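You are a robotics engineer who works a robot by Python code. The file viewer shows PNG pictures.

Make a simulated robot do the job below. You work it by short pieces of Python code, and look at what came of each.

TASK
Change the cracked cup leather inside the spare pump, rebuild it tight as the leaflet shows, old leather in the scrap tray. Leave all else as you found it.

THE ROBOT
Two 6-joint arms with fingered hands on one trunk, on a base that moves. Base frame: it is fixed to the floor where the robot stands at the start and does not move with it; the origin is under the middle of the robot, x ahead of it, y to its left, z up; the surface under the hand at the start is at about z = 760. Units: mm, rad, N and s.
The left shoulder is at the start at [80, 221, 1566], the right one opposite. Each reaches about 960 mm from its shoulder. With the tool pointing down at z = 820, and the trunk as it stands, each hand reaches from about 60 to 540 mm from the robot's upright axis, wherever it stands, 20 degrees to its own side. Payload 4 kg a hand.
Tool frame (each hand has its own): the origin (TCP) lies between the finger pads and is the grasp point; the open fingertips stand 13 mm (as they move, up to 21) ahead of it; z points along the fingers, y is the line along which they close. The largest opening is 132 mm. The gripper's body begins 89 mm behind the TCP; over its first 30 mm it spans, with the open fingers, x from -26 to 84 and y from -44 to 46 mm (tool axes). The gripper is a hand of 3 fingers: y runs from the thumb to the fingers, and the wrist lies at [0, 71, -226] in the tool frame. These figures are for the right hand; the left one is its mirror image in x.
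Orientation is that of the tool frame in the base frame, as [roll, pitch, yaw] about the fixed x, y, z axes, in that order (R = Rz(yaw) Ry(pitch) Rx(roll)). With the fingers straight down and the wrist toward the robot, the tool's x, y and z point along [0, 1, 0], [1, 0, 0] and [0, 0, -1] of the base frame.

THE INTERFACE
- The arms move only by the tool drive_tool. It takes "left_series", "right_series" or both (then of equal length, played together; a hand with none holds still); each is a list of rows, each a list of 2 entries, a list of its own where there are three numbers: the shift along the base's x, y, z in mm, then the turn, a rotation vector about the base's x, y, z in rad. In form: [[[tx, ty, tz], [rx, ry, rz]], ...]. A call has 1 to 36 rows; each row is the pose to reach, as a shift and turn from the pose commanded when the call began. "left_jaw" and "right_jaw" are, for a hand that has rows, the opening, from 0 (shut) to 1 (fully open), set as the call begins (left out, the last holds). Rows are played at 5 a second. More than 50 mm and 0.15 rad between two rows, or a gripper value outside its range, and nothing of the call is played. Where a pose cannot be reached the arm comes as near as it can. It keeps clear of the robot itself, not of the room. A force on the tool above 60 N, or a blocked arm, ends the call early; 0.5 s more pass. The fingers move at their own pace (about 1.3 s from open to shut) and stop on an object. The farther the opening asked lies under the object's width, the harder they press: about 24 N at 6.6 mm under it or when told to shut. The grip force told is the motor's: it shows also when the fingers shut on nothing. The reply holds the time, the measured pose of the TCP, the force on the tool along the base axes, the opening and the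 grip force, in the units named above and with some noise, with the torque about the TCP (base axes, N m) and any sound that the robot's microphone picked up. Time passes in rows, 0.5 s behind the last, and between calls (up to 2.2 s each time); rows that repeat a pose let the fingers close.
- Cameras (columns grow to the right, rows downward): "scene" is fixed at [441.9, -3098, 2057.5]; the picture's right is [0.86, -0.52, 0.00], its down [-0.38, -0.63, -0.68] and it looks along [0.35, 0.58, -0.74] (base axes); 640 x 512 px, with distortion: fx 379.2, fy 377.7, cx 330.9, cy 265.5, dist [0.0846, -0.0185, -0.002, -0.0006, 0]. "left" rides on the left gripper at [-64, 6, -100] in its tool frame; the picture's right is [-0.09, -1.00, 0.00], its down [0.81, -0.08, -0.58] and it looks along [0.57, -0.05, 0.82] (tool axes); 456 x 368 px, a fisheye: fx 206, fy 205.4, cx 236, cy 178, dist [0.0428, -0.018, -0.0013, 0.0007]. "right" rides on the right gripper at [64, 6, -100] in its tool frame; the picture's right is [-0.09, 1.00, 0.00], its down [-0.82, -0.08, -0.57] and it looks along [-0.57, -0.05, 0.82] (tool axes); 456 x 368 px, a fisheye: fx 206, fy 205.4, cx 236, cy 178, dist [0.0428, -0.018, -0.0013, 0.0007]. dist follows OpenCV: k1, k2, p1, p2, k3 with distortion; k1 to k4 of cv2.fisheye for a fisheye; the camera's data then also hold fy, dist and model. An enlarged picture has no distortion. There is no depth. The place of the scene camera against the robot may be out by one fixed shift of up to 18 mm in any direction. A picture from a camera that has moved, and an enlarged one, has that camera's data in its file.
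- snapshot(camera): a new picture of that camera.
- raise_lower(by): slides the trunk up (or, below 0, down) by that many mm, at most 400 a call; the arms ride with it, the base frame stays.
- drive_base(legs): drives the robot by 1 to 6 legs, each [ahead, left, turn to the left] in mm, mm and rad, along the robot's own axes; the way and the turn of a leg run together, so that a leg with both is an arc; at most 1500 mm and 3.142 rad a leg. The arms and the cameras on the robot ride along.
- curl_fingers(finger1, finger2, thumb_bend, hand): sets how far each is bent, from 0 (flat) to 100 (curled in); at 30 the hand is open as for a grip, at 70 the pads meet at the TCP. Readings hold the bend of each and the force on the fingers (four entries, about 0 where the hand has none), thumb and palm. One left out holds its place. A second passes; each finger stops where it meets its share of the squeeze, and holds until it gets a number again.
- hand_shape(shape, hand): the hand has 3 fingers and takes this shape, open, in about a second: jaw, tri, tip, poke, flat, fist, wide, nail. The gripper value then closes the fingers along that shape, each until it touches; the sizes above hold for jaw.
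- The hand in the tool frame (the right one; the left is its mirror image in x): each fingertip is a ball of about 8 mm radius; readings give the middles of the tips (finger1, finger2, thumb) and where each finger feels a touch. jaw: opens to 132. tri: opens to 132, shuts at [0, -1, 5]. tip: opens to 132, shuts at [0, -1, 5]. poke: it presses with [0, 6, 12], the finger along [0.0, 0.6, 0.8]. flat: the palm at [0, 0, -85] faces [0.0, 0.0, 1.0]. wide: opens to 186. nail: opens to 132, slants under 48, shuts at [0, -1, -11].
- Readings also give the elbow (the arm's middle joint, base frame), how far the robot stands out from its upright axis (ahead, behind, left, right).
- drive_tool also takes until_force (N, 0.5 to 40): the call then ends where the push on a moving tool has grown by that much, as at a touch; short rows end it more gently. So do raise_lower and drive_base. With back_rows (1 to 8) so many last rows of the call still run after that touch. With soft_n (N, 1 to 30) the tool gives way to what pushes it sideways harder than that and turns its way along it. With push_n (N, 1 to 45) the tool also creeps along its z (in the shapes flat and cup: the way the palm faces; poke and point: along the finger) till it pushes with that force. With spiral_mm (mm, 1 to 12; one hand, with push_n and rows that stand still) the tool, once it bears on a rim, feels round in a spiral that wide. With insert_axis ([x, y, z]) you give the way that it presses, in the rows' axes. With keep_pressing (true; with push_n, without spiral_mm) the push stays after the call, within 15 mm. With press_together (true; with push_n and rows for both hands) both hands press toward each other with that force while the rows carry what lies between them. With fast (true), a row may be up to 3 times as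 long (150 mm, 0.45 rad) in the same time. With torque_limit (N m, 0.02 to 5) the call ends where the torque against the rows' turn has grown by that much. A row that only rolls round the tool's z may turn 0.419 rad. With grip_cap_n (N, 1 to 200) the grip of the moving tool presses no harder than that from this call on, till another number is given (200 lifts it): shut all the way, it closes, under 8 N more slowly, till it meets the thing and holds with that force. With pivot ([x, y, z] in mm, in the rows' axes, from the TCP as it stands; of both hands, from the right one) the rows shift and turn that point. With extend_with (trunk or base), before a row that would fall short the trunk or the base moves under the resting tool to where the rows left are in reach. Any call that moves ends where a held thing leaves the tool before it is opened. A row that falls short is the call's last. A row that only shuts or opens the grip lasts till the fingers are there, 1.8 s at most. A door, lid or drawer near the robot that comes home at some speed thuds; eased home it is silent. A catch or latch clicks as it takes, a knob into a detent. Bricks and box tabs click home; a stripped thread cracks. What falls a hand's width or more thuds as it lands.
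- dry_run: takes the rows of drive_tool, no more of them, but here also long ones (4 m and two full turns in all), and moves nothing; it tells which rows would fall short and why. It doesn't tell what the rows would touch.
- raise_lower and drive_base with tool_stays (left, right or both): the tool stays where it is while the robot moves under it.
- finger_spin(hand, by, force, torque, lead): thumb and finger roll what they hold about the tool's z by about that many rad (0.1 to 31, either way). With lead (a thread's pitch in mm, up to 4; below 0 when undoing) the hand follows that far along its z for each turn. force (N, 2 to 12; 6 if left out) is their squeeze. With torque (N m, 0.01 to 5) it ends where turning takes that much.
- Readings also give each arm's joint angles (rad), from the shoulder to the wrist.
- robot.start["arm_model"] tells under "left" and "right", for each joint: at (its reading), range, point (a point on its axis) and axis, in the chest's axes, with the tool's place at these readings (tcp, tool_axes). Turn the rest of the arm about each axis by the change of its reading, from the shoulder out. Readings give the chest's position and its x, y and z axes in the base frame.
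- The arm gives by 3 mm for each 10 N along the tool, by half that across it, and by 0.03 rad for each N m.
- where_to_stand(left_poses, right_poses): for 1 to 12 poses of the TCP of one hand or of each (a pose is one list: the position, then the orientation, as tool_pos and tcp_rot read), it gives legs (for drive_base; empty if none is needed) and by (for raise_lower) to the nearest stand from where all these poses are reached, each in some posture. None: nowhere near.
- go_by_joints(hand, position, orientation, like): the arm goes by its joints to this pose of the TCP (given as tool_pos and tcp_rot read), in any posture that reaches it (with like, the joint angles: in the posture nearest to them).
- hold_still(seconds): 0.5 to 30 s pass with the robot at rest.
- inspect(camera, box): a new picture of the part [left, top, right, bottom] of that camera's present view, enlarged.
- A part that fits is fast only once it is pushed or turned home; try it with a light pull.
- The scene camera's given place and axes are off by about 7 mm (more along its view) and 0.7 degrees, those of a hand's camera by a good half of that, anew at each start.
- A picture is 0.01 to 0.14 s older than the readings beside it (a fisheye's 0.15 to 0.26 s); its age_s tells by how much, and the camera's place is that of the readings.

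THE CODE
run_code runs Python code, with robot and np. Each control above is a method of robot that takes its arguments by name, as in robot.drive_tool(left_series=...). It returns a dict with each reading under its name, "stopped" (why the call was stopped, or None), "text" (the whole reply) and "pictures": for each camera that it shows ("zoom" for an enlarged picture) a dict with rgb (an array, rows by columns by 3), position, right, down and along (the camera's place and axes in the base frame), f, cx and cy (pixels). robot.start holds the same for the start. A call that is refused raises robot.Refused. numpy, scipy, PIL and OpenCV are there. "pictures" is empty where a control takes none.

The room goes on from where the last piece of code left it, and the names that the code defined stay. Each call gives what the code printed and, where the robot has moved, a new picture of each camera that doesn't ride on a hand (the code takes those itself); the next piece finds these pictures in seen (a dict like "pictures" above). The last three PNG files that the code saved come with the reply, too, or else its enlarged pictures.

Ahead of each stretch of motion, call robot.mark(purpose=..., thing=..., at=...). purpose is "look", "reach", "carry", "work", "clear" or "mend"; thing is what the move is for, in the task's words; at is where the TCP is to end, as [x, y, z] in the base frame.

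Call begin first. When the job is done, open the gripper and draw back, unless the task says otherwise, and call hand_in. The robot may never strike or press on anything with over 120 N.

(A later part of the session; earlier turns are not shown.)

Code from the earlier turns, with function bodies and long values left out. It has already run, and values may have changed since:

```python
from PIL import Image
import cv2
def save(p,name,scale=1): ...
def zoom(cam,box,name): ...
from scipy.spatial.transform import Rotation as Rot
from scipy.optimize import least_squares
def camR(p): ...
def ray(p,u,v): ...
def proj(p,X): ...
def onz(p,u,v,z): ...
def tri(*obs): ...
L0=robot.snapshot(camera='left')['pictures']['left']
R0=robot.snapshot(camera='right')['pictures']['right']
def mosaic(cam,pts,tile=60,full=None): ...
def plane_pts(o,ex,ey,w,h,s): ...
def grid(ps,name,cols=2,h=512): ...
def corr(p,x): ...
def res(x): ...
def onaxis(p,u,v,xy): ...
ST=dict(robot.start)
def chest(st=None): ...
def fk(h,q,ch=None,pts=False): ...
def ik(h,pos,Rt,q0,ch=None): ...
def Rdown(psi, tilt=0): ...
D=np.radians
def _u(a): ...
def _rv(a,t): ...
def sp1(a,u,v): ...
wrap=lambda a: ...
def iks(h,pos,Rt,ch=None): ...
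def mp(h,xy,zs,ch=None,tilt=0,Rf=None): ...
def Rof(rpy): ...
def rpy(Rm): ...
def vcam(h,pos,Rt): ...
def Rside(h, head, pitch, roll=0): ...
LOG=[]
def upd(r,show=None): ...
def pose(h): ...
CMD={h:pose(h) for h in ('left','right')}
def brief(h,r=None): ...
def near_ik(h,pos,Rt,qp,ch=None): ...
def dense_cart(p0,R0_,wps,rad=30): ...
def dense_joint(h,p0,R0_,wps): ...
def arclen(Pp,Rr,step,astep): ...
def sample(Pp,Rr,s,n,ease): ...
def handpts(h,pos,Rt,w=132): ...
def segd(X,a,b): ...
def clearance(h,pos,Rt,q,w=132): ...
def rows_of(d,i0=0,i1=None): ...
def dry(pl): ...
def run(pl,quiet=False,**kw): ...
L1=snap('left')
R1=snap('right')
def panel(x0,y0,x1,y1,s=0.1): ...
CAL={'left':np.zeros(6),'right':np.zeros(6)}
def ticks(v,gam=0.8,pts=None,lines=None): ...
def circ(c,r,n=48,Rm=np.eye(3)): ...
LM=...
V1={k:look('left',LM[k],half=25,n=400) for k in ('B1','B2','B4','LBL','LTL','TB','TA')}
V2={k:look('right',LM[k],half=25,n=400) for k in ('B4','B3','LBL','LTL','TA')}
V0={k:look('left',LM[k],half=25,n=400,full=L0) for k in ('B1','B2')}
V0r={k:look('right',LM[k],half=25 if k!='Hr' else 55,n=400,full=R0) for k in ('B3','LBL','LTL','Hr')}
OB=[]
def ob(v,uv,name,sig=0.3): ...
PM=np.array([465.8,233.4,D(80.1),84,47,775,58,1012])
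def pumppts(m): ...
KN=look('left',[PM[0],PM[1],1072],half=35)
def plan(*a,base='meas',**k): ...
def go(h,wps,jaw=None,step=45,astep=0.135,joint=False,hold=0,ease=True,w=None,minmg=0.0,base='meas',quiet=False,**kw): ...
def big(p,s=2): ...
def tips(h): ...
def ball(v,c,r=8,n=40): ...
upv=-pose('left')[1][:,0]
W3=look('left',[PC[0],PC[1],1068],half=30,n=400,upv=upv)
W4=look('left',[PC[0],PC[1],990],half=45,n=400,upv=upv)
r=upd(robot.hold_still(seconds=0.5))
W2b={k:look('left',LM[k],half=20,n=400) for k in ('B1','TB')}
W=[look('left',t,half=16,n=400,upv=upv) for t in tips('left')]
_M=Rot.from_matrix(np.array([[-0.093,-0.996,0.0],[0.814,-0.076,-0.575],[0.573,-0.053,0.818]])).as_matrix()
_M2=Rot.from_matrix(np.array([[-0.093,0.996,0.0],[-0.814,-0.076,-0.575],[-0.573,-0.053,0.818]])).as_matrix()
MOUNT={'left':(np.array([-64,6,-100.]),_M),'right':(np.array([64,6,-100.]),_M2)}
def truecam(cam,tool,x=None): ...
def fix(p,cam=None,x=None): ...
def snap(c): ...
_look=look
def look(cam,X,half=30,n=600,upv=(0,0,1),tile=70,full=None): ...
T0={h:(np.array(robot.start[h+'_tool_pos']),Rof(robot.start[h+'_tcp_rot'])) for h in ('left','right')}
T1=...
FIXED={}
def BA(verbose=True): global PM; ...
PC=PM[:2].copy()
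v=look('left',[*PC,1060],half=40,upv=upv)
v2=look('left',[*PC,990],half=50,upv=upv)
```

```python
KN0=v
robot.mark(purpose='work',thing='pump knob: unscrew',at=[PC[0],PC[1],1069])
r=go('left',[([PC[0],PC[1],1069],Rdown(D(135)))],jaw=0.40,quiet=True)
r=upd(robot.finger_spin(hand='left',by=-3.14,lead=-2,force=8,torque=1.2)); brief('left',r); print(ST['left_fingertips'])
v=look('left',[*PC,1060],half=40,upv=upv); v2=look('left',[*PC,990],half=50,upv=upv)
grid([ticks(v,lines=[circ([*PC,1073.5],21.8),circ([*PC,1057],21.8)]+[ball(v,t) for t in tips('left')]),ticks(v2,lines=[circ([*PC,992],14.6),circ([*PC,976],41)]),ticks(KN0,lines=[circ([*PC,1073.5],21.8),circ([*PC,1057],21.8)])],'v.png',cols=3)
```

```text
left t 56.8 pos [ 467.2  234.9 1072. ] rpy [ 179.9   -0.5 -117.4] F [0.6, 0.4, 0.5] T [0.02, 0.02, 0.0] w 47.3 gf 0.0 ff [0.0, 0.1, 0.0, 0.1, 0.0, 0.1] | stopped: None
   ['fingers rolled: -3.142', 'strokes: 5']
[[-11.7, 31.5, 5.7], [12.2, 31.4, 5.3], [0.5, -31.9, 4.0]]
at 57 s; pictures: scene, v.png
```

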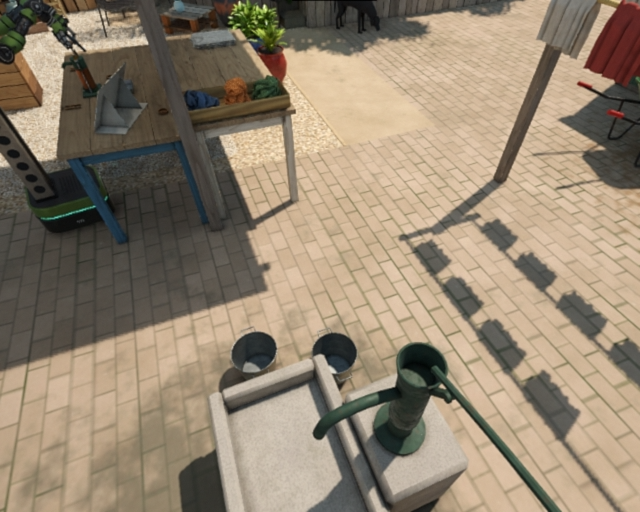

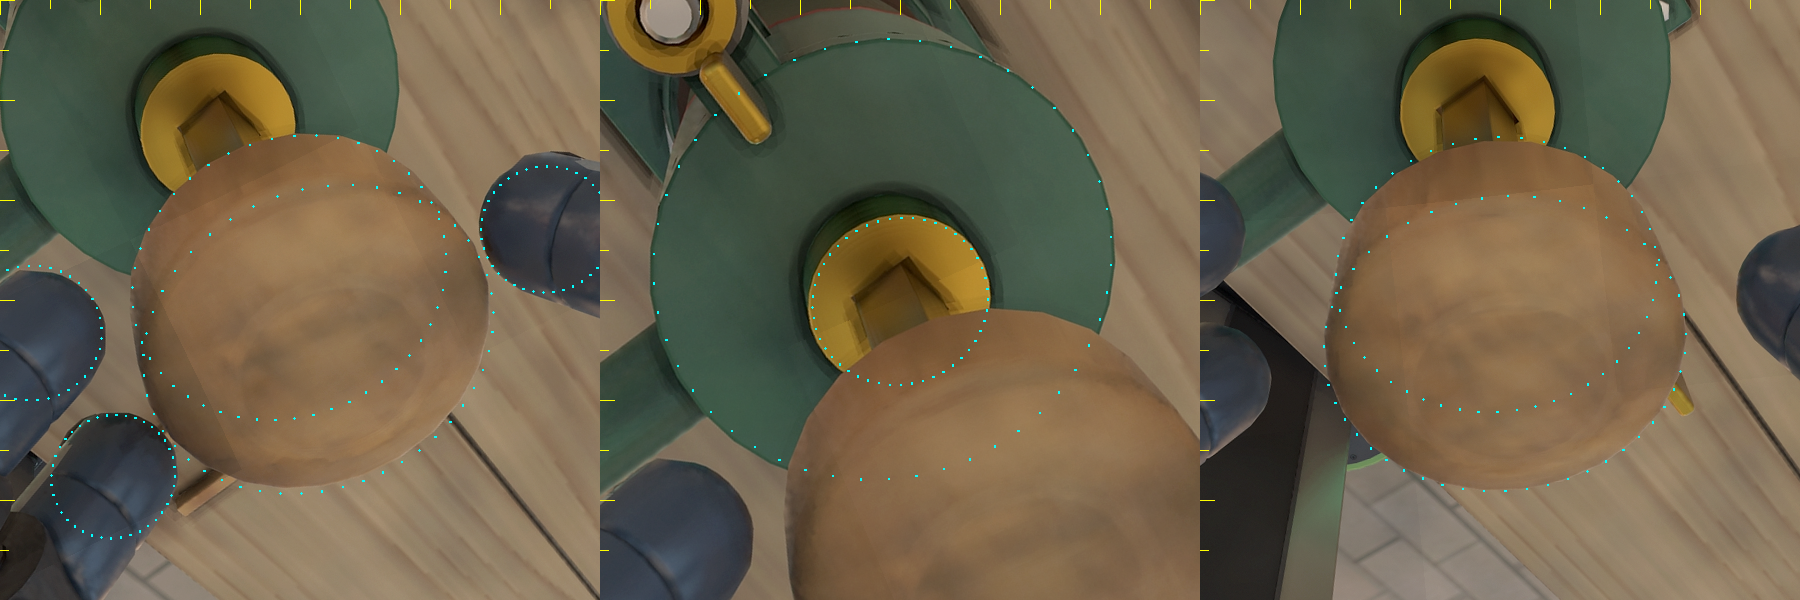

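```python
print(LOG[-1])
def ortho(v,c,half,n=400):
    g=(np.arange(n)-(n-1)/2)/n*2*half
    pts=np.array(c,float)+g[None,:,None]*np.array([0,-1.,0])+g[:,None,None]*np.array([-1.,0,0])
    uv=proj(fix(v),pts); return cv2.remap(v['rgb'],uv[...,0].astype('f4'),uv[...,1].astype('f4'),cv2.INTER_LINEAR)
def enh(im):
    g=cv2.GaussianBlur(im.astype('f4'),(0,0),1.5).mean(2); g=g-cv2.GaussianBlur(g,(0,0),25); return np.repeat(np.clip(128+g*16,0,255).astype('u1')[...,None],3,2)
KN1=look('left',[*PC,1073],half=26,upv=upv,tile=120)
os_=[ortho(w,[*PC,1073.5],25) for w in (KN,KN0,KN1)]
grid(os_+[enh(o) for o in os_],'v.png',cols=3)
```

```text
t: 56.8
left_tool_pos: [467.2, 234.9, 1072.0]
left_tcp_rot: [3.14, -0.008, -2.049]
left_contact_force: [0.6, 0.4, 0.5]
left_mean force: [0.38, -0.04, -0.13]
left_torque: [0.02, 0.02, 0.0]
left_grip_width: 47.3
left_gripper_force: 0.0
left_shape: tip
left_bend: [56.0, 56.0, 56.0]
left_finger forces: [0.0, 0.1, 0.0, 0.1, 0.0, 0.1]
left_fingertips: [[-11.7, 31.5, 5.7], [12.2, 31.4, 5.3], [0.5, -31.9, 4.0]]
left_joint angles: [0.145, -0.098, 0.0, 2.105, 0.393, -1.421, 2.581]
left_elbow: [81.3, 222.5, 1186.9]
right_tool_pos: [488.7, -81.7, 1132.1]
right_tcp_rot: [2.585, -0.59, -0.242]
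right_contact_force: [0.6, -0.9, 0.1]
right_mean force: [0.0, 0.14, 0.07]
right_torque: [0.01, 0.02, -0.02]
right_grip_width: 132.1
right_gripper_force: 0.1
right_shape: jaw
right_bend: [30.0, 30.0, 30.0]
right_finger forces: [0.0, 0.0, 0.0, 0.0, 0.0, 0.1]
right_fingertips: [[12.1, 74.1, 5.4], [-12.2, 73.8, 5.0], [-0.4, -74.8, 4.2]]
right_joint angles: [-0.651, 0.047, 0.0, 2.021, -0.347, -1.562, 2.335]
right_elbow: [124.4, -186.3, 1193.7]
trunk travel left (down, up): [-818.0, 22.0]
robot x, y, heading: [1.1, -2.3, -0.001]
stands out: [542.0, 290.0, 324.0, 320.0]
chest position: [2.8, 0.8, 1566.6]
chest axes: [[1.0, 0.0, -0.0016], [0.0, 1.0, -0.0005], [0.0016, 0.0005, 1.0]]
fingers rolled: -3.142
strokes: 5
at 57 s; pictures: v.png
```

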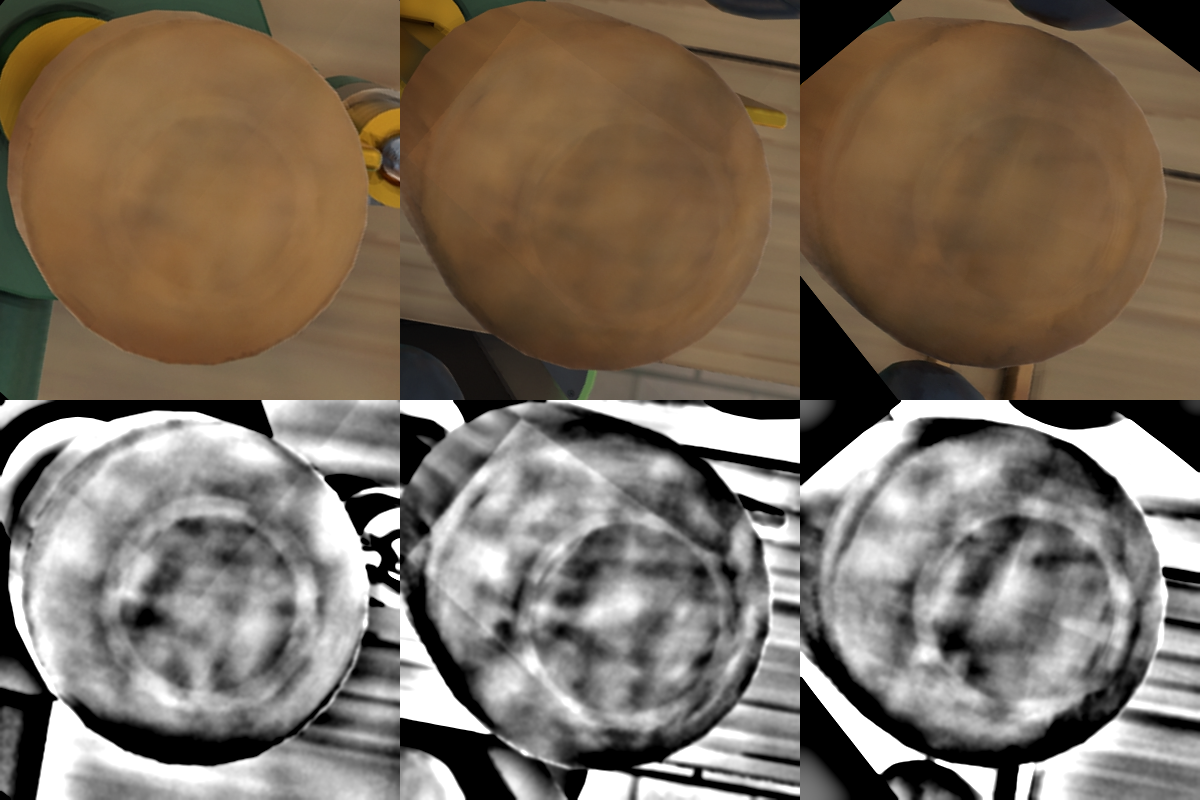

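```python
def psirange(h,X,ch=None,mg0=0.04,cfg=-1,tilt=0):
    ok=[a for a in range(-180,180,3) if any(mg>mg0 and q[5]*cfg>0 for q,mg in iks(h,X,Rdown(D(a),tilt),ch))]
    out=[]
    for a in ok:
        if out and a-out[-1][1]<=3: out[-1][1]=a
        else: out.append([a,a])
    return out
cp,cR=chest()
for z in (1069,1000):
  for dx in (0,-80,-160,-240,-300):
    print(z,dx,[psirange('left',[466,233,z],(cp+[dx,0,dz],cR)) for dz in (20,)])
for X in ([466,233,1069],[456.5,176,1000],[476,291,1000]):
    print(X,'L',psirange('left',X),'R',psirange('right',X),'RB',psirange('right',X,cfg=1))
```

```text
1069 0 [[[-168, -87], [90, 171]]]
1069 -80 [[[-168, -81], [84, 171]]]
1069 -160 [[[-168, -69], [72, 171]]]
1069 -240 [[[-168, -69], [69, 171]]]
1069 -300 [[[-171, -117], [120, 171]]]
1000 0 [[[-168, -72], [75, 174]]]
1000 -80 [[[-168, -66], [69, 174]]]
1000 -160 [[[-171, 171]]]
1000 -240 [[[-171, -96], [99, 174]]]
1000 -300 [[[-171, -159], [159, 174]]]
[466, 233, 1069] L [[-168, -93], [96, 171]] R [[-180, -141], [-120, -9], [33, 36], [63, 66], [108, 177]] RB [[-180, -156], [-105, -9], [108, 177]]
[456.5, 176, 1000] L [[-177, -87], [72, 165]] R [[-180, -144], [-123, -6], [99, 177]] RB [[-180, -156], [-111, -6], [99, 177]]
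[476, 291, 1000] L [[-180, -180], [-162, -69], [87, 177]] R [[-180, -135], [-120, -54], [159, 177]] RB [[-180, -150], [-105, -54], [159, 177]]
at 57 s; pictures: none, as the robot has not moved
```

```python
def turn_rows(h,c,z1,psi1,n=None,pre=0,off=0.0,tilt=0,post=0,maxa=0.40,base='meas'):
    """rows that roll the tool about the vertical through c (which lies 'off' along tool y) to heading psi1"""
    p0,R0_=pose(h) if base=='meas' else CMD[h]; psi0=np.arctan2(R0_[1,1],R0_[0,1]); dp=wrap(psi1-psi0)
    n=n or int(np.ceil(abs(dp)/maxa+0.45)); w=np.ones(n)
    if n>=3: w[0]=w[-1]=0.78
    u=np.cumsum(w)/w.sum()
    def tgt(ps,z): return np.array([c[0]-off*np.cos(ps),c[1]-off*np.sin(ps),z])
    e0=p0-tgt(psi0,p0[2]); Re=Rot.from_matrix(R0_@Rdown(psi0,tilt).T).as_rotvec()
    P_=[p0]*pre; R_=[R0_]*pre
    for t in u:
        ps=psi0+dp*t; P_.append(tgt(ps,p0[2]+(z1-p0[2])*t)+e0*(1-t)); R_.append(Rot.from_rotvec(Re*(1-t)).as_matrix()@Rdown(ps,tilt))
    P_+=[P_[-1]]*post; R_+=[R_[-1]]*post
    return {h:dict(P=P_,R=R_,p0=p0,R0=R0_)}
pl=turn_rows('left',PC,1069.5,D(97),off=1.0); dry(pl)
r=run(pl,left_jaw=0.39)
p0,R0_=pose('left')
r=upd(robot.drive_tool(left_series=[[[0,0,0],[0,0,0]]],left_jaw=0.0,grip_cap_n=16)); brief('left',r); print(ST['left_fingertips'])
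Ka=look('left',[*PC,1065],half=30,upv=-pose('left')[1][:,0],tile=140)
pl=turn_rows('left',PC,1070,D(169),off=1.0,n=8,post=2); r=run(pl,torque_limit=0.9); print(ST['left_fingertips'])
Kb=look('left',[*PC,1065],half=30,upv=-pose('left')[1][:,0],tile=140)
grid([ticks(Ka),ticks(Kb),enh(Ka['rgb']),enh(Kb['rgb'])],'v.png')
```

```text
['every row is in reach']
left t 58.0 pos [ 467.6  232.2 1070.8] rpy [-179.7    0.4 -172.9] F [0.0, -0.4, -0.8] T [0.01, 0.0, 0.03] w 51.5 gf 0.0 ff [0.0, 0.0, 0.0, 0.0, 0.1, 0.0] | stopped: None
   ["left joints allow a turn about the tool's z of: [0.0, -1.222]"]
left t 59.6 pos [ 467.2  231.7 1070. ] rpy [-179.7    0.2 -172.9] F [0.4, -0.5, 0.5] T [0.05, -0.02, -0.02] w 36.8 gf 16.4 ff [7.5, 7.3, 0.0, 0.1, 15.0, 0.1] | stopped: None
   ["left joints allow a turn about the tool's z of: [0.0, -1.222]"]
[[-12.0, 27.0, 5.2], [11.7, 26.4, 5.1], [0.1, -24.5, 2.4]]
left t 61.7 pos [ 469.1  232.6 1070.6] rpy [-179.9   -0.3 -101.2] F [3.2, -1.6, 0.4] T [0.03, -0.01, -0.04] w 36.8 gf 16.3 ff [7.6, 7.5, 0.1, 0.1, 16.5, 0.0] | stopped: None
   ["left joints allow a turn about the tool's z of: [1.222, 0.0]"]
[[-11.9, 25.9, 4.2], [12.2, 24.9, 4.5], [0.1, -26.6, 3.4]]
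at 62 s; pictures: scene, v.png
```

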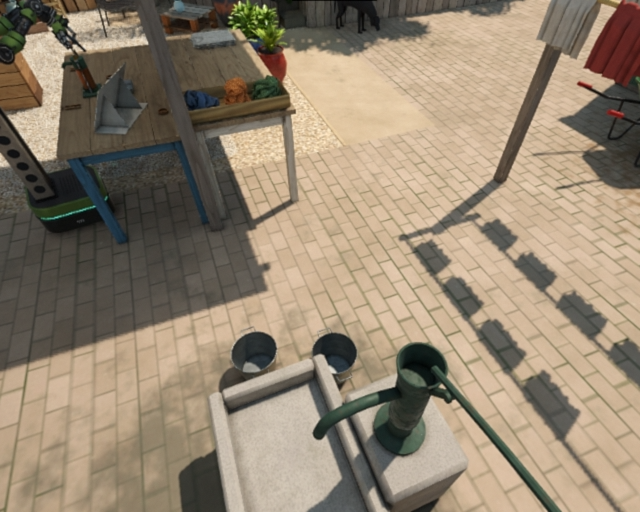

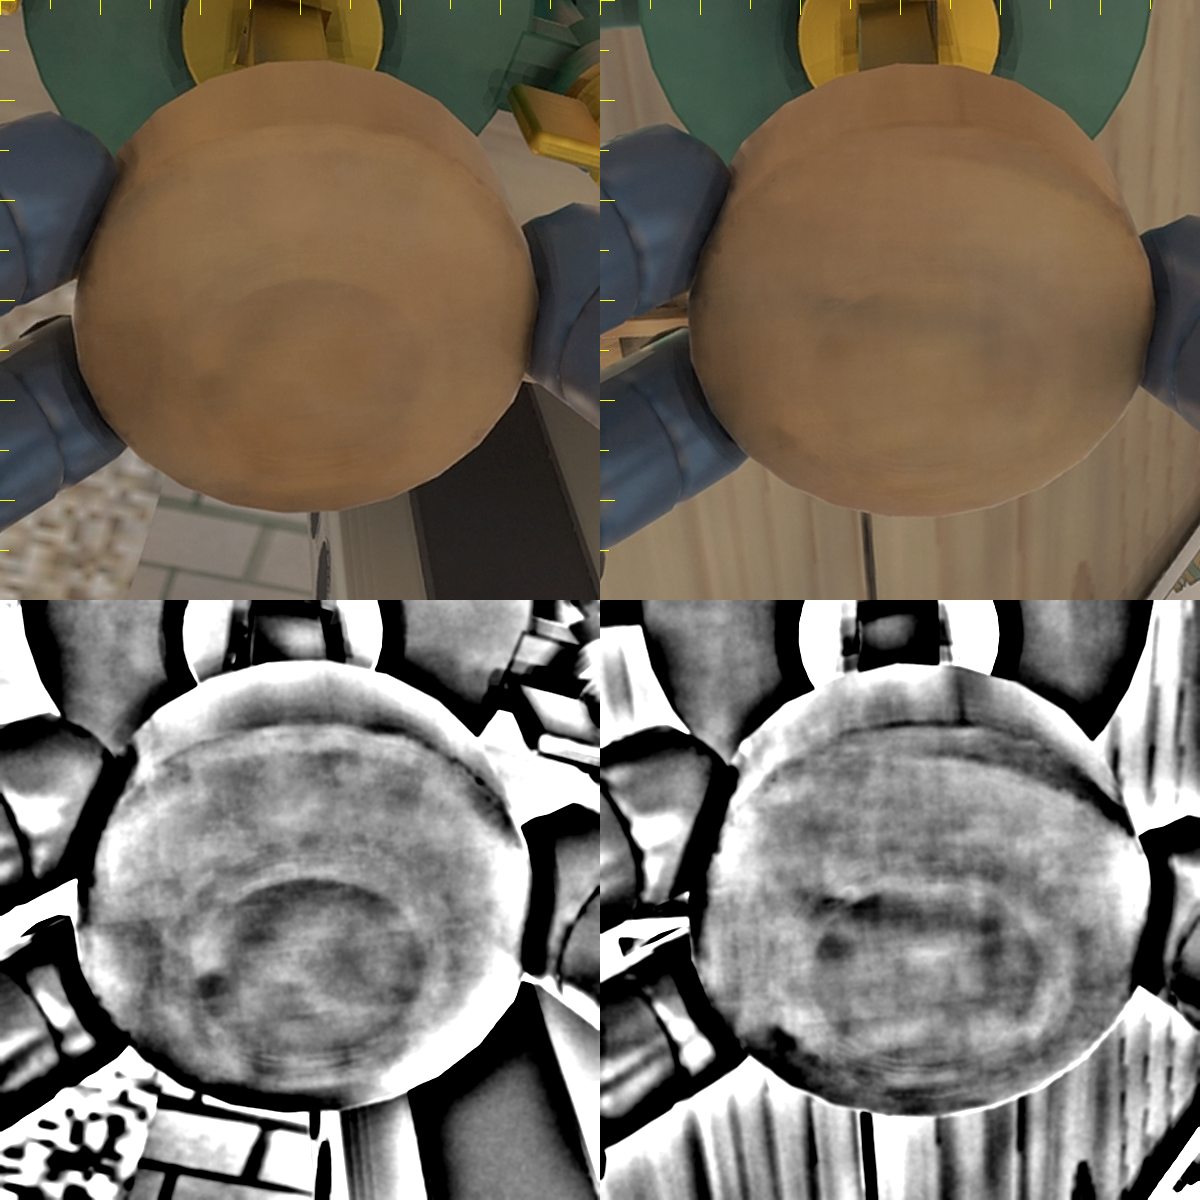

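```python
from scipy.ndimage import map_coordinates
def edgefit(v,model,x0,search=(10,5,3),sig=1.0,prior=None,show=False):
    """model(x)-> list of 3D polylines (Nx3); fits to strongest colour edges along normals"""
    vf=fix(v); img=cv2.GaussianBlur(v['rgb'].astype('f4'),(0,0),sig); x=np.array(x0,float)
    for s in search:
        curves=[proj(vf,c) for c in model(x)]
        N=np.concatenate([np.gradient(c,axis=0) for c in curves]); N=np.c_[-N[:,1],N[:,0]]; N/=np.linalg.norm(N,axis=1)[:,None]
        U=np.concatenate(curves); t=np.arange(-s,s+.01,0.25); S=U[:,None]+t[None,:,None]*N[:,None]
        pr=np.stack([map_coordinates(img[...,k],[S[...,1],S[...,0]],order=1,mode='nearest') for k in range(3)],-1)
        g=np.linalg.norm(np.gradient(pr,axis=1),axis=2); j=g.argmax(1); E=U+t[j][:,None]*N; wt=np.clip(g.max(1)/np.median(g.max(1)),0,1)*((U>2)&(U<v['rgb'].shape[0]-3)).all(1)
        def rs(y):
            r=wt*((np.concatenate([proj(vf,c) for c in model(y)])-E)*N).sum(1)
            return r if prior is None else np.r_[r,(y-np.array(x0))/np.array(prior)]
        so=least_squares(rs,x,loss='cauchy',f_scale=1.0); x=so.x
    return x,float(np.median(abs(so.fun[:len(U)])))
def arc(c,r,a0,a1,n=30):
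    t=np.linspace(a0,a1,n); return np.array(c,float)+np.c_[r*np.cos(t),r*np.sin(t),0*t]
def camaz(v,c): d=fix(v)['position'][:2]-np.array(c)[:2]; return np.arctan2(d[1],d[0])
for nm,w in (('KN0',KN0),('KN1',KN1),('Ka',Ka),('Kb',Kb)):
    az=camaz(w,PC)
    md=lambda x:[arc(x,21.8,az+D(85),az+D(275),60),arc(x-[0,0,16.3],21.8,az-D(50),az+D(50))]
    print(nm,*edgefit(w,md,[*PC,1074],search=(16,8,4)))
```

```text
KN0 [ 465.9   232.84 1072.25] 0.4450388142316485
KN1 [ 466.21  233.12 1071.64] 0.5008653442910919
Ka [ 466.33  233.01 1072.15] 0.5283150167097801
Kb [ 468.22  232.88 1072.63] 0.8184162549405583
at 62 s; pictures: none, as the robot has not moved
```

```python
Ro=Rside('right',D(48),D(8)); po=np.array([350,85,1000.])
print(iks('right',po,Ro),ST['right_joint angles'])
pl=plan(right=[(po,Ro)],joint=('right',)); print(np.array(pl['right']['P'])[::2]); dry(pl)
pl2=plan(right=[(po,Ro)]); dry(pl2)
```

```text
[(array([-0.49, -0.37,  0.  ,  1.53, -1.45,  1.05,  2.82]), 0.18449801303163227), (array([-0.49, -0.37,  0.  ,  1.53,  1.69, -1.05, -0.32]), 0.7814998817075165)] [-0.651, 0.047, 0.0, 2.021, -0.349, -1.562, 2.337]
right rows 18 min margin 0.18@17 max dq 0.17 q [-0.49 -0.37  0.    1.53 -1.45  1.05  2.82] {'rodA': 48}
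[[ 501.53  -84.98 1129.25]
 [ 543.53  -93.17 1126.06]
 [ 573.5   -90.28 1130.3 ]
 [ 585.41  -70.81 1133.56]
 [ 576.1   -36.98 1127.41]
 [ 545.78    3.14 1108.29]
 [ 496.88   40.65 1077.96]
 [ 432.94   68.94 1041.21]
 [ 365.83   83.36 1007.25]]
['every row is in reach']
right rows 15 min margin 0.43@4 max dq 0.44 q [-0.49 -0.37  0.    1.53  1.69 -1.05 -0.32] {}
['every row is in reach']
at 62 s; pictures: scene
```

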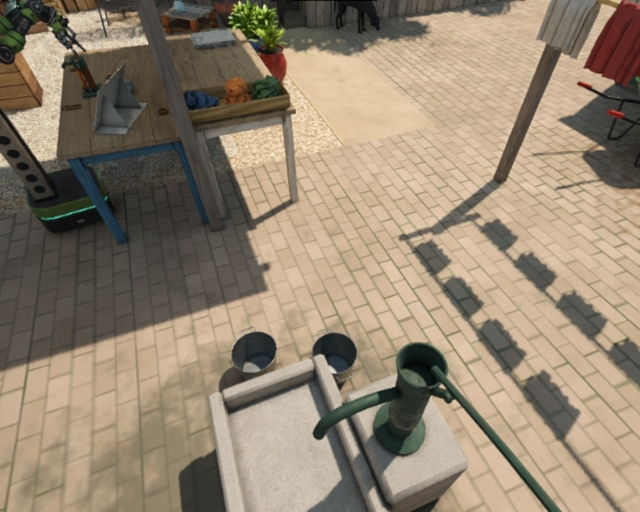

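```python
robot.mark(purpose='look',thing='pump top, from the side',at=list(po))
r=go('right',[(po,Ro)],astep=0.11); print(ST['right_joint angles']); brief('left')
a=look('right',[*PC,1030],half=60,n=700); b=look('right',[*PC,900],half=150,n=700,tile=90)
grid([ticks(a,lines=[circ([*PC,1072.5],21.8),circ([*PC,992],14.6),circ([*PC,976],41)],pts=[LM['TA'],LM['TB']]),ticks(b)],'v.png')
save(snap('right'),'r.png',2)
```

```text
right rows 18 min margin 0.43@5 max dq 0.36 q [-0.49 -0.37  0.    1.53  1.69 -1.05 -0.32] {}
right t 66.5 pos [351.2  84.2 998.2] rpy [-177.9  -81.8   45.7] F [-0.3, 0.3, -0.1] T [-0.01, 0.03, 0.01] w 132.1 gf 0.1 ff [0.0, 0.0, 0.0, 0.0, 0.0, 0.0] | stopped: None
   ["right joints allow a turn about the tool's z of: [1.222, -4.363]"]
[-0.494, -0.377, 0.0, 1.534, 1.693, -1.045, -0.325]
left t 66.5 pos [ 469.1  232.5 1070.5] rpy [-180.    -0.1 -101.1] F [3.3, -0.4, 1.1] T [0.02, -0.02, 0.0] w 36.8 gf 16.1 ff [7.7, 7.5, 0.1, 0.0, 16.5, 0.0] | stopped: None
at 66 s; pictures: scene, v.png, r.png
```

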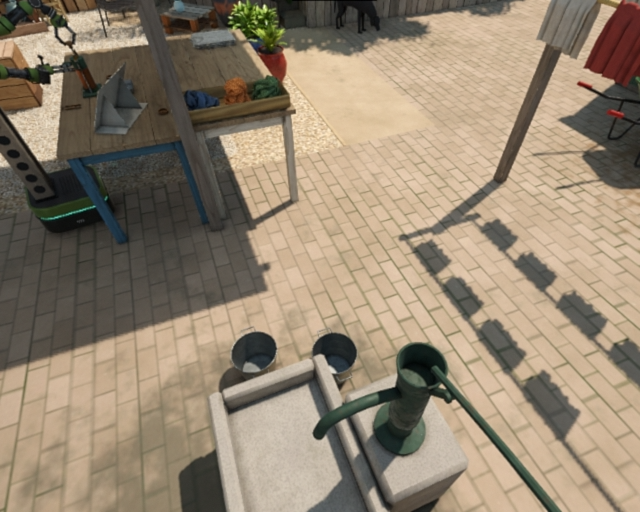

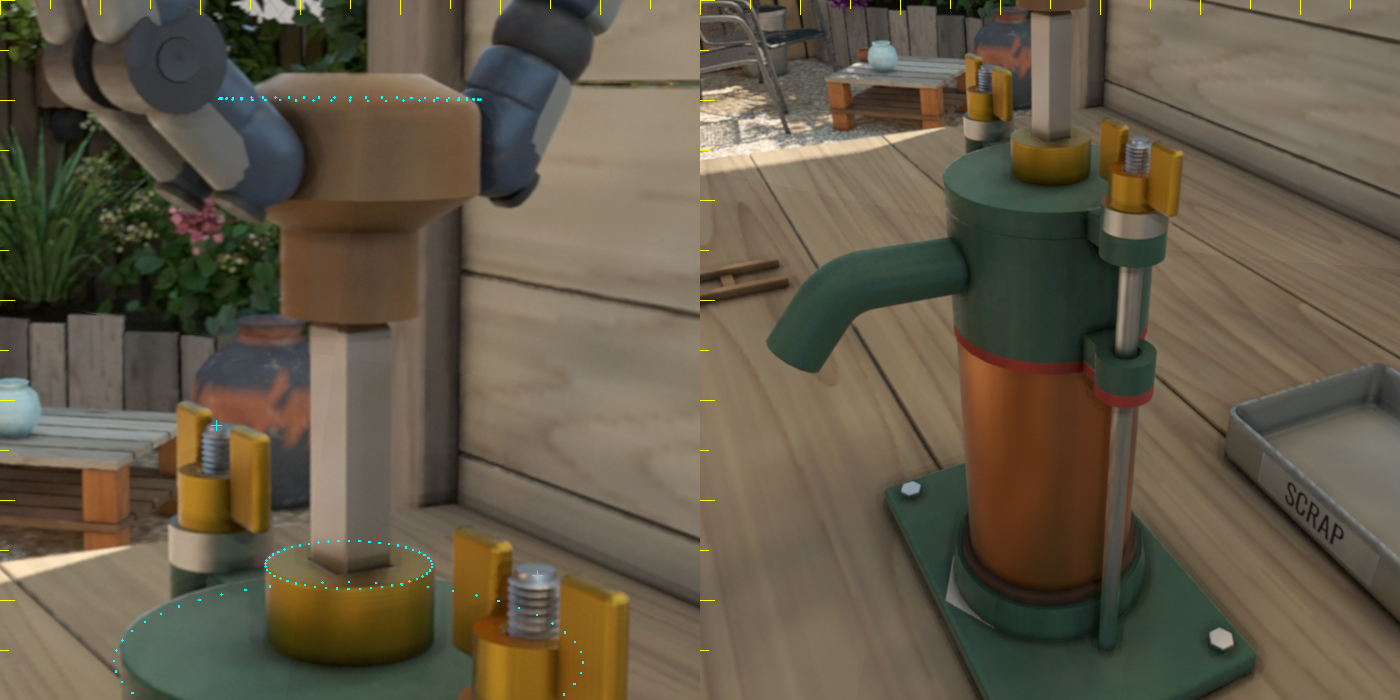

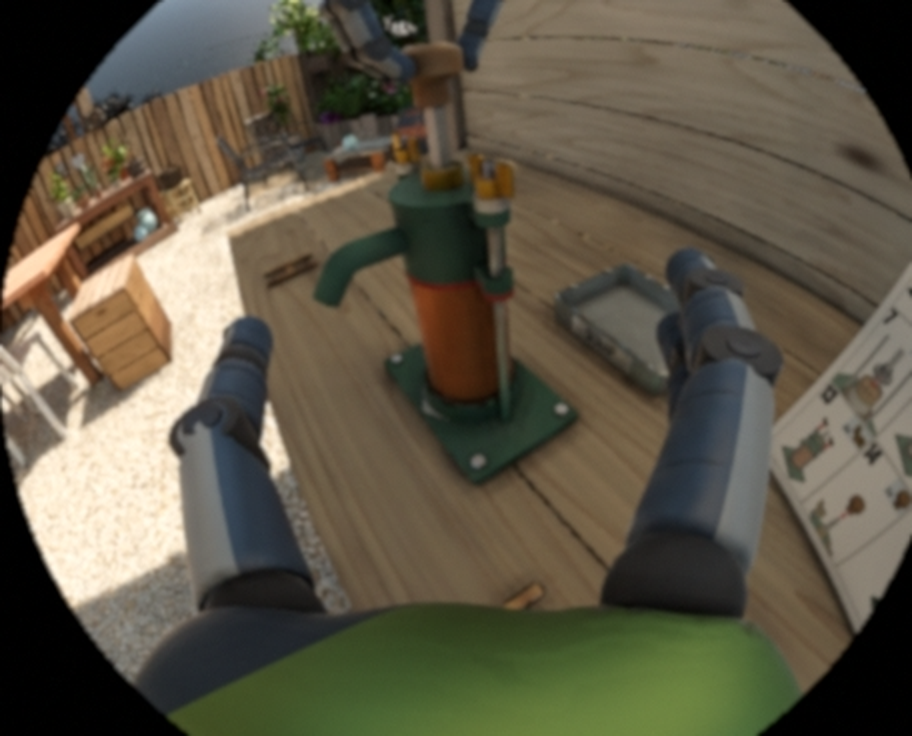

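```python
RA={k:look('right',LM[k],half=20,n=400) for k in ('B2','B3','B4')}
a=look('right',[*PC,1036],half=18,n=700); b=look('right',LM['TA']-[0,0,12],half=28,n=700); c=look('right',LM['TB']-[0,0,12],half=28,n=700)
grid([ticks(a),ticks(b),ticks(c)],'v.png',cols=3); grid([ticks(w,pts=[LM[k]]) for k,w in RA.items()],'r.png',cols=3)
RAa,RAb,RAc=a,b,c
```

```text
at 66 s; pictures: r.png
```

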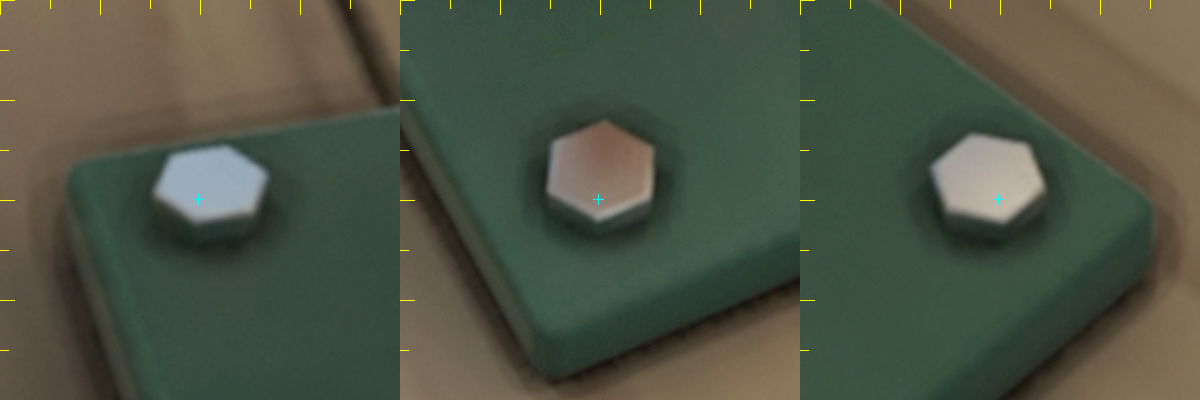

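View /workdir/runs/start0/v.png

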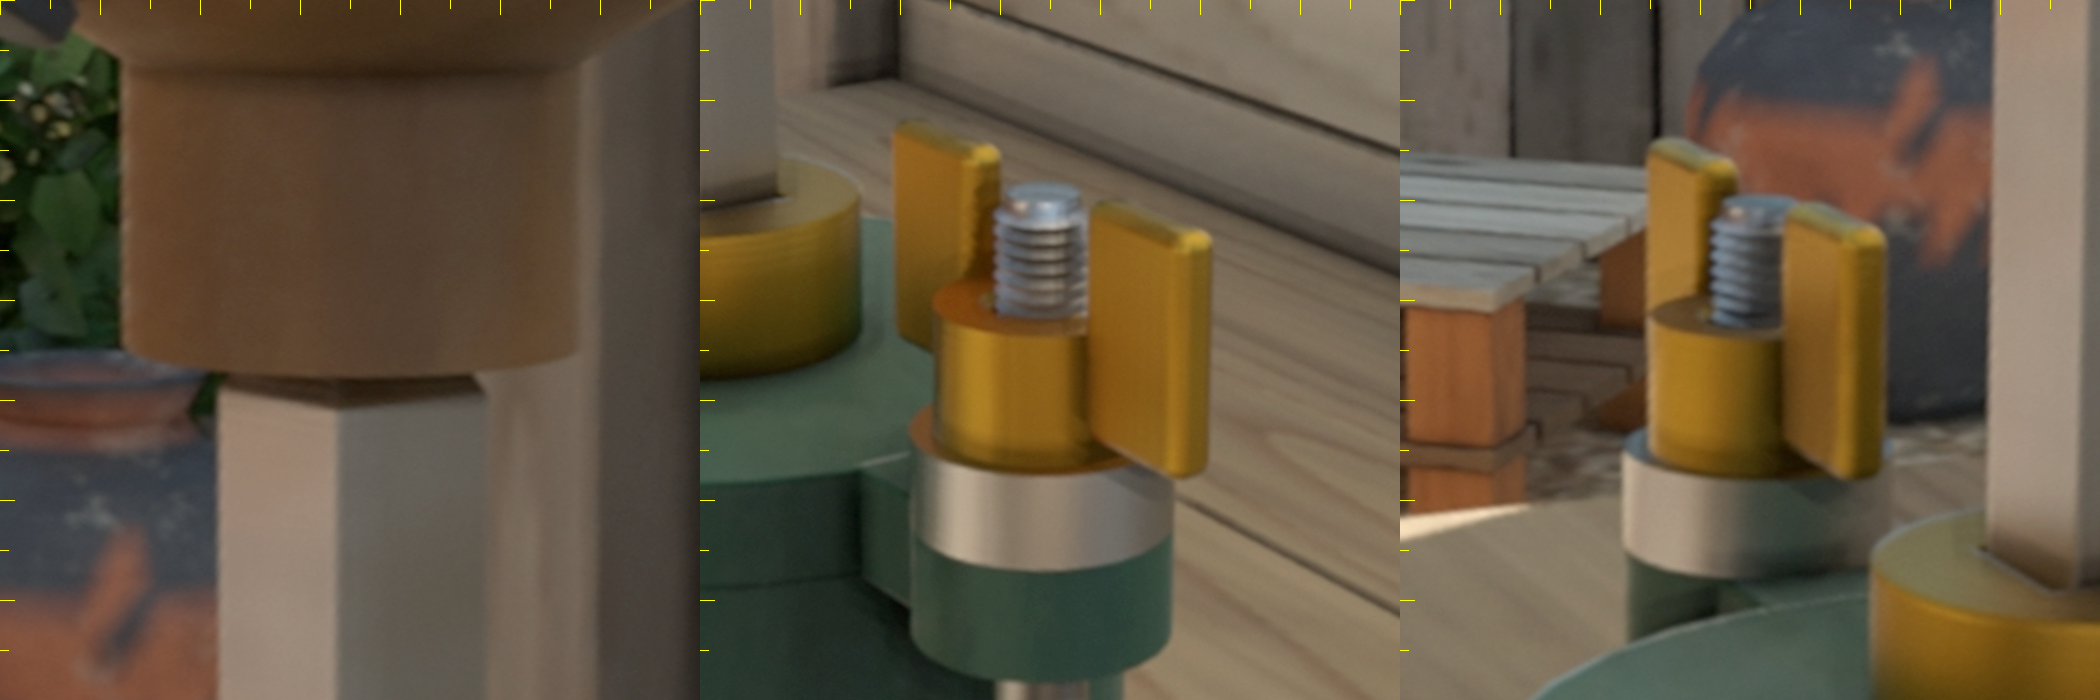

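```python
_n=[0]
def show(ims,cols=2):
    _n[0]+=1; grid(ims,'s%03d.png'%_n[0],cols=cols)
for k,uv in dict(B2=(211,184),B3=(201,171),B4=(189,178)).items(): ob(RA[k],uv,k,0.4)
ob(RAb,(342,194),'TA',0.3); ob(RAc,(355,206),'TB',0.3)
BA(); PC=PM[:2].copy()
def stroke(h,c,z,psiA,psiB,dz,openw,cap,off=1.0,tl=None,tilt=0,n=None,pre=2,post=0):
    r=run(turn_rows(h,c,z,psiA,off=off,tilt=tilt),quiet=True,**{h+'_jaw':openw/132})
    assert not r['stopped'],r['stopped']
    kw={} if tl is None else dict(torque_limit=tl)
    r=run(turn_rows(h,c,z+dz,psiB,off=off,pre=pre,tilt=tilt,n=n,post=post),quiet=True,grip_cap_n=cap,**{h+'_jaw':0.0},**kw)
    p,Rt=pose(h); print('t',ST['t'],p,'psi %.1f'%np.degrees(np.arctan2(Rt[1,1],Rt[0,1])),'F',ST[h+'_contact_force'],'T',ST[h+'_torque'],'w',ST[h+'_grip_width'],ST[h+'_gripper_force'],r['stopped'],[l for l in r['text'].split('\n') if 'sound' in l or 'heard' in l])
    return r
robot.mark(purpose='work',thing='pump knob: unscrew',at=[PC[0],PC[1],1071])
ims=[ticks(RAa)]
for i in range(3):
    stroke('left',PC,1070.5,D(97),D(170),0.5,46,14,pre=3)
    if i!=1: ims.append(ticks(look('right',[466.37,233.47,1036],half=18,n=700)))
show(ims,3)
```

```text
L [ 0.19 -0.1   0.14  0.81 -3.03  3.42] [0.07 0.08 0.09 0.37 0.43 0.63]
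R [ 0.1   0.18  0.07  2.76  2.71 -4.91] [0.11 0.11 0.08 0.66 0.94 0.67]
PM [ 466.86  233.89    1.4    81.83   46.98  775.19   58.08 1006.81] 80.1600937926318 [0.26 0.23 0.   0.19 0.17 0.71 0.26 0.62]
{'Hr': array([310.85,  37.25, 762.06]), 'LBL': array([594.1 , -20.18, 771.4 ]), 'LTL': array([ 721.81, -108.96, 1023.79]), 'TA': array([ 456.94,  176.67, 1006.81]), 'TB': array([ 476.79,  291.12, 1006.81])}
[('B1', 'l', 0.1), ('B2', 'l', 0.1), ('B4', 'l', 0.1), ('LBL', 'l', 0.5), ('LTL', 'l', 0.9), ('TB', 'l', 0.1), ('TA', 'l', 0.4), ('Hr', 'l', 0.4), ('LTL', 'r', 0.6), ('TA', 'r', 0.2), ('Hr', 'r', 0.1), ('B1', 'l', 0.2), ('B2', 'l', 0.1), ('B3', 'r', 0.3), ('LBL', 'r', 0.5), ('LTL', 'r', 0.8), ('Hr', 'r', 0.7), ('B1', 'l', 0.1), ('TB', 'l', 0.1), ('tipL0', 'l', 0.3), ('tipL1', 'l', 0.7), ('tipL2', 'l', 0.7), ('B2', 'r', 0.1), ('B3', 'r', 0.2), ('B4', 'r', 0.1), ('TA', 'r', 0.3), ('TB', 'r', 0.4)]
t 70.7 [ 466.9  232.5 1070.7] psi 170.0 F [-2.1, -2.9, -5.4] T [0.0, 0.03, -0.02] w 36.7 14.1 None []
t 75.4 [ 468.5  237.  1072.7] psi 170.2 F [-1.8, 6.1, 3.7] T [0.03, 0.12, -0.05] w 36.8 13.7 None []
t 79.7 [ 468.7  232.7 1068.6] psi 170.1 F [2.5, -0.5, -6.1] T [-0.03, 0.04, -0.05] w 36.4 13.8 None []
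at 80 s; pictures: scene
```

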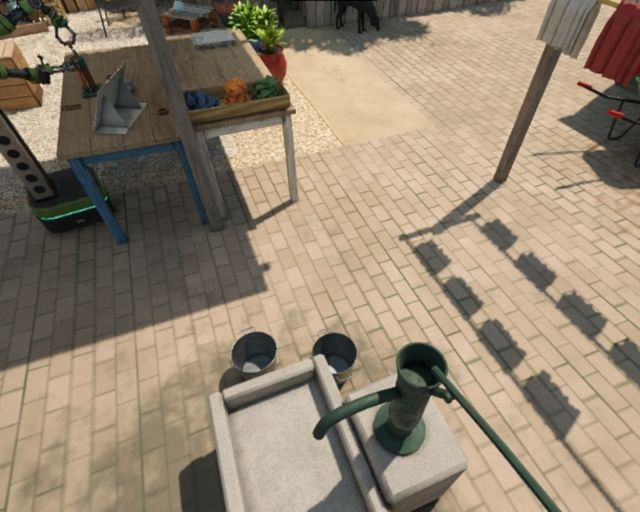

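```python
def show(ims,cols=2):
    _n[0]+=1; nm='s%03d.png'%_n[0]; grid(ims,nm,cols=cols); im=Image.open(nm)
    if max(im.size)>1950: s=1950/max(im.size); im.resize((int(im.width*s),int(im.height*s)),Image.LANCZOS).save(nm); print('scaled',s)
show([i[100:700,50:650] for i in ims],3)
for t in LOG[-6:]: print([l for l in t.split('\n') if l.startswith(('t:','left_tool_pos','left_contact','left_grip_w'))])
```

```text
['t: 68.4', 'left_tool_pos: [464.5, 233.5, 1068.4]', 'left_contact_force: [0.3, -0.8, -0.6]', 'left_grip_width: 46.8']
['t: 70.7', 'left_tool_pos: [466.9, 232.5, 1070.7]', 'left_contact_force: [-2.1, -2.9, -5.4]', 'left_grip_width: 36.7']
['t: 72.9', 'left_tool_pos: [468.1, 234.3, 1072.7]', 'left_contact_force: [-0.7, 0.1, 0.5]', 'left_grip_width: 45.5']
['t: 75.4', 'left_tool_pos: [468.5, 237.0, 1072.7]', 'left_contact_force: [-1.8, 6.1, 3.7]', 'left_grip_width: 36.8']
['t: 76.8', 'left_tool_pos: [466.9, 230.2, 1067.4]', 'left_contact_force: [0.2, 2.5, -1.5]', 'left_grip_width: 44.8']
['t: 79.7', 'left_tool_pos: [468.7, 232.7, 1068.6]', 'left_contact_force: [2.5, -0.5, -6.1]', 'left_grip_width: 36.4']
at 80 s; pictures: s002.png
```

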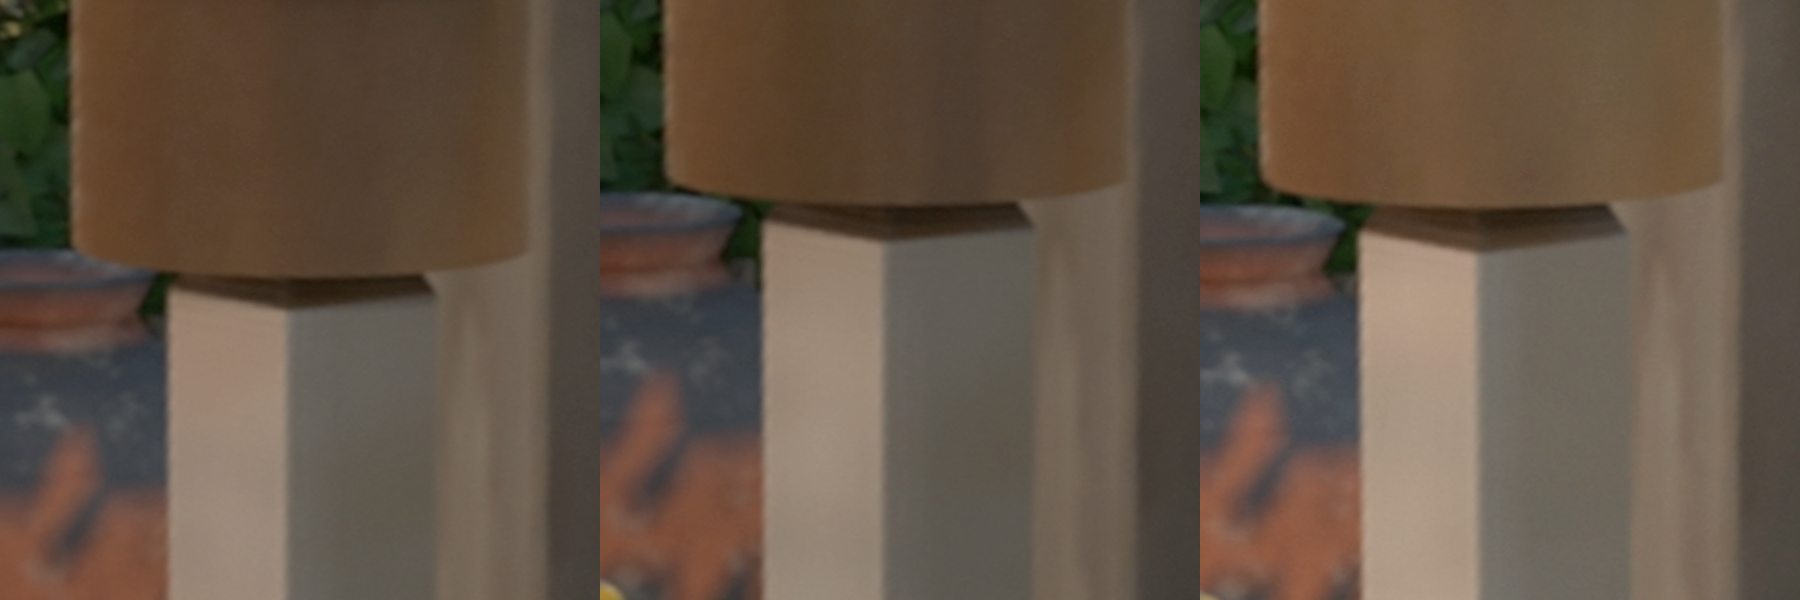

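```python
cp,cR=chest()
for z in (1072,1000):
  for ti in (0,6,12):
    for dx in (0,-120,-160,-180,-200,-220):
        print(z,ti,dx,psirange('left',[466.9,233.9,z],(cp+[dx,0,20],cR),tilt=D(ti)))
full=snap('right')
print('wall foot',[onz(fix(full),u/2,v/2,760) for u,v in ((560,185),(700,232),(800,285),(860,325))])
print('leather',onz(fix(L1),830/2,318/2,772))
a=look('left',[803,-312,770],half=90,n=600); b=look('left',[803,-312,770],half=90,n=600,full=L1)
show([ticks(a),ticks(b),big(snap('left'))],3)
```

```text
1072 0 0 [[-168, -87], [93, 171]]
1072 0 -120 [[-168, -78], [81, 171]]
1072 0 -160 [[-168, -69], [72, 171]]
1072 0 -180 [[-168, -66], [69, 171]]
1072 0 -200 [[-168, -54], [-9, 12], [57, 171]]
1072 0 -220 [[-168, -45], [48, 171]]
1072 6 0 [[-168, -87], [90, 171]]
1072 6 -120 [[-168, -75], [78, 171]]
1072 6 -160 [[-168, -69], [72, 171]]
1072 6 -180 [[-168, -63], [66, 171]]
1072 6 -200 [[-168, -54], [57, 171]]
1072 6 -220 [[-168, -36], [39, 171]]
1072 12 0 [[-165, -87], [90, 171]]
1072 12 -120 [[-168, -72], [75, 171]]
1072 12 -160 [[-168, -66], [69, 171]]
1072 12 -180 [[-168, -60], [63, 171]]
1072 12 -200 [[-168, -51], [54, 171]]
1072 12 -220 [[-168, -39], [42, 171]]
1000 0 0 [[-168, -72], [78, 174]]
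1000 0 -120 [[-168, -57], [60, 174]]
1000 0 -160 [[-171, 174]]
1000 0 -180 [[-171, -42], [45, 174]]
1000 0 -200 [[-171, -63], [66, 174]]
1000 0 -220 [[-171, -81], [84, 174]]
1000 6 0 [[-168, -69], [72, 171]]
1000 6 -120 [[-168, -51], [54, 171]]
1000 6 -160 [[-168, -33], [36, 171]]
1000 6 -180 [[-168, 171]]
1000 6 -200 [[-168, -36], [39, 171]]
1000 6 -220 [[-168, -69], [72, 171]]
1000 12 0 [[-168, -63], [66, 171]]
1000 12 -120 [[-168, -45], [48, 171]]
1000 12 -160 [[-168, -27], [30, 171]]
1000 12 -180 [[-168, 171]]
1000 12 -200 [[-168, 171]]
1000 12 -220 [[-168, -24], [27, 171]]
wall foot [array([999.97, 525.76, 760.  ]), array([992.02, 202.28, 760.  ]), array([955.26,   2.64, 760.  ]), array([ 928.15, -111.82,  760.  ])]
leather [ 808.76 -298.63  772.  ]
scaled 0.7127192982456141
at 80 s; pictures: s003.png
```

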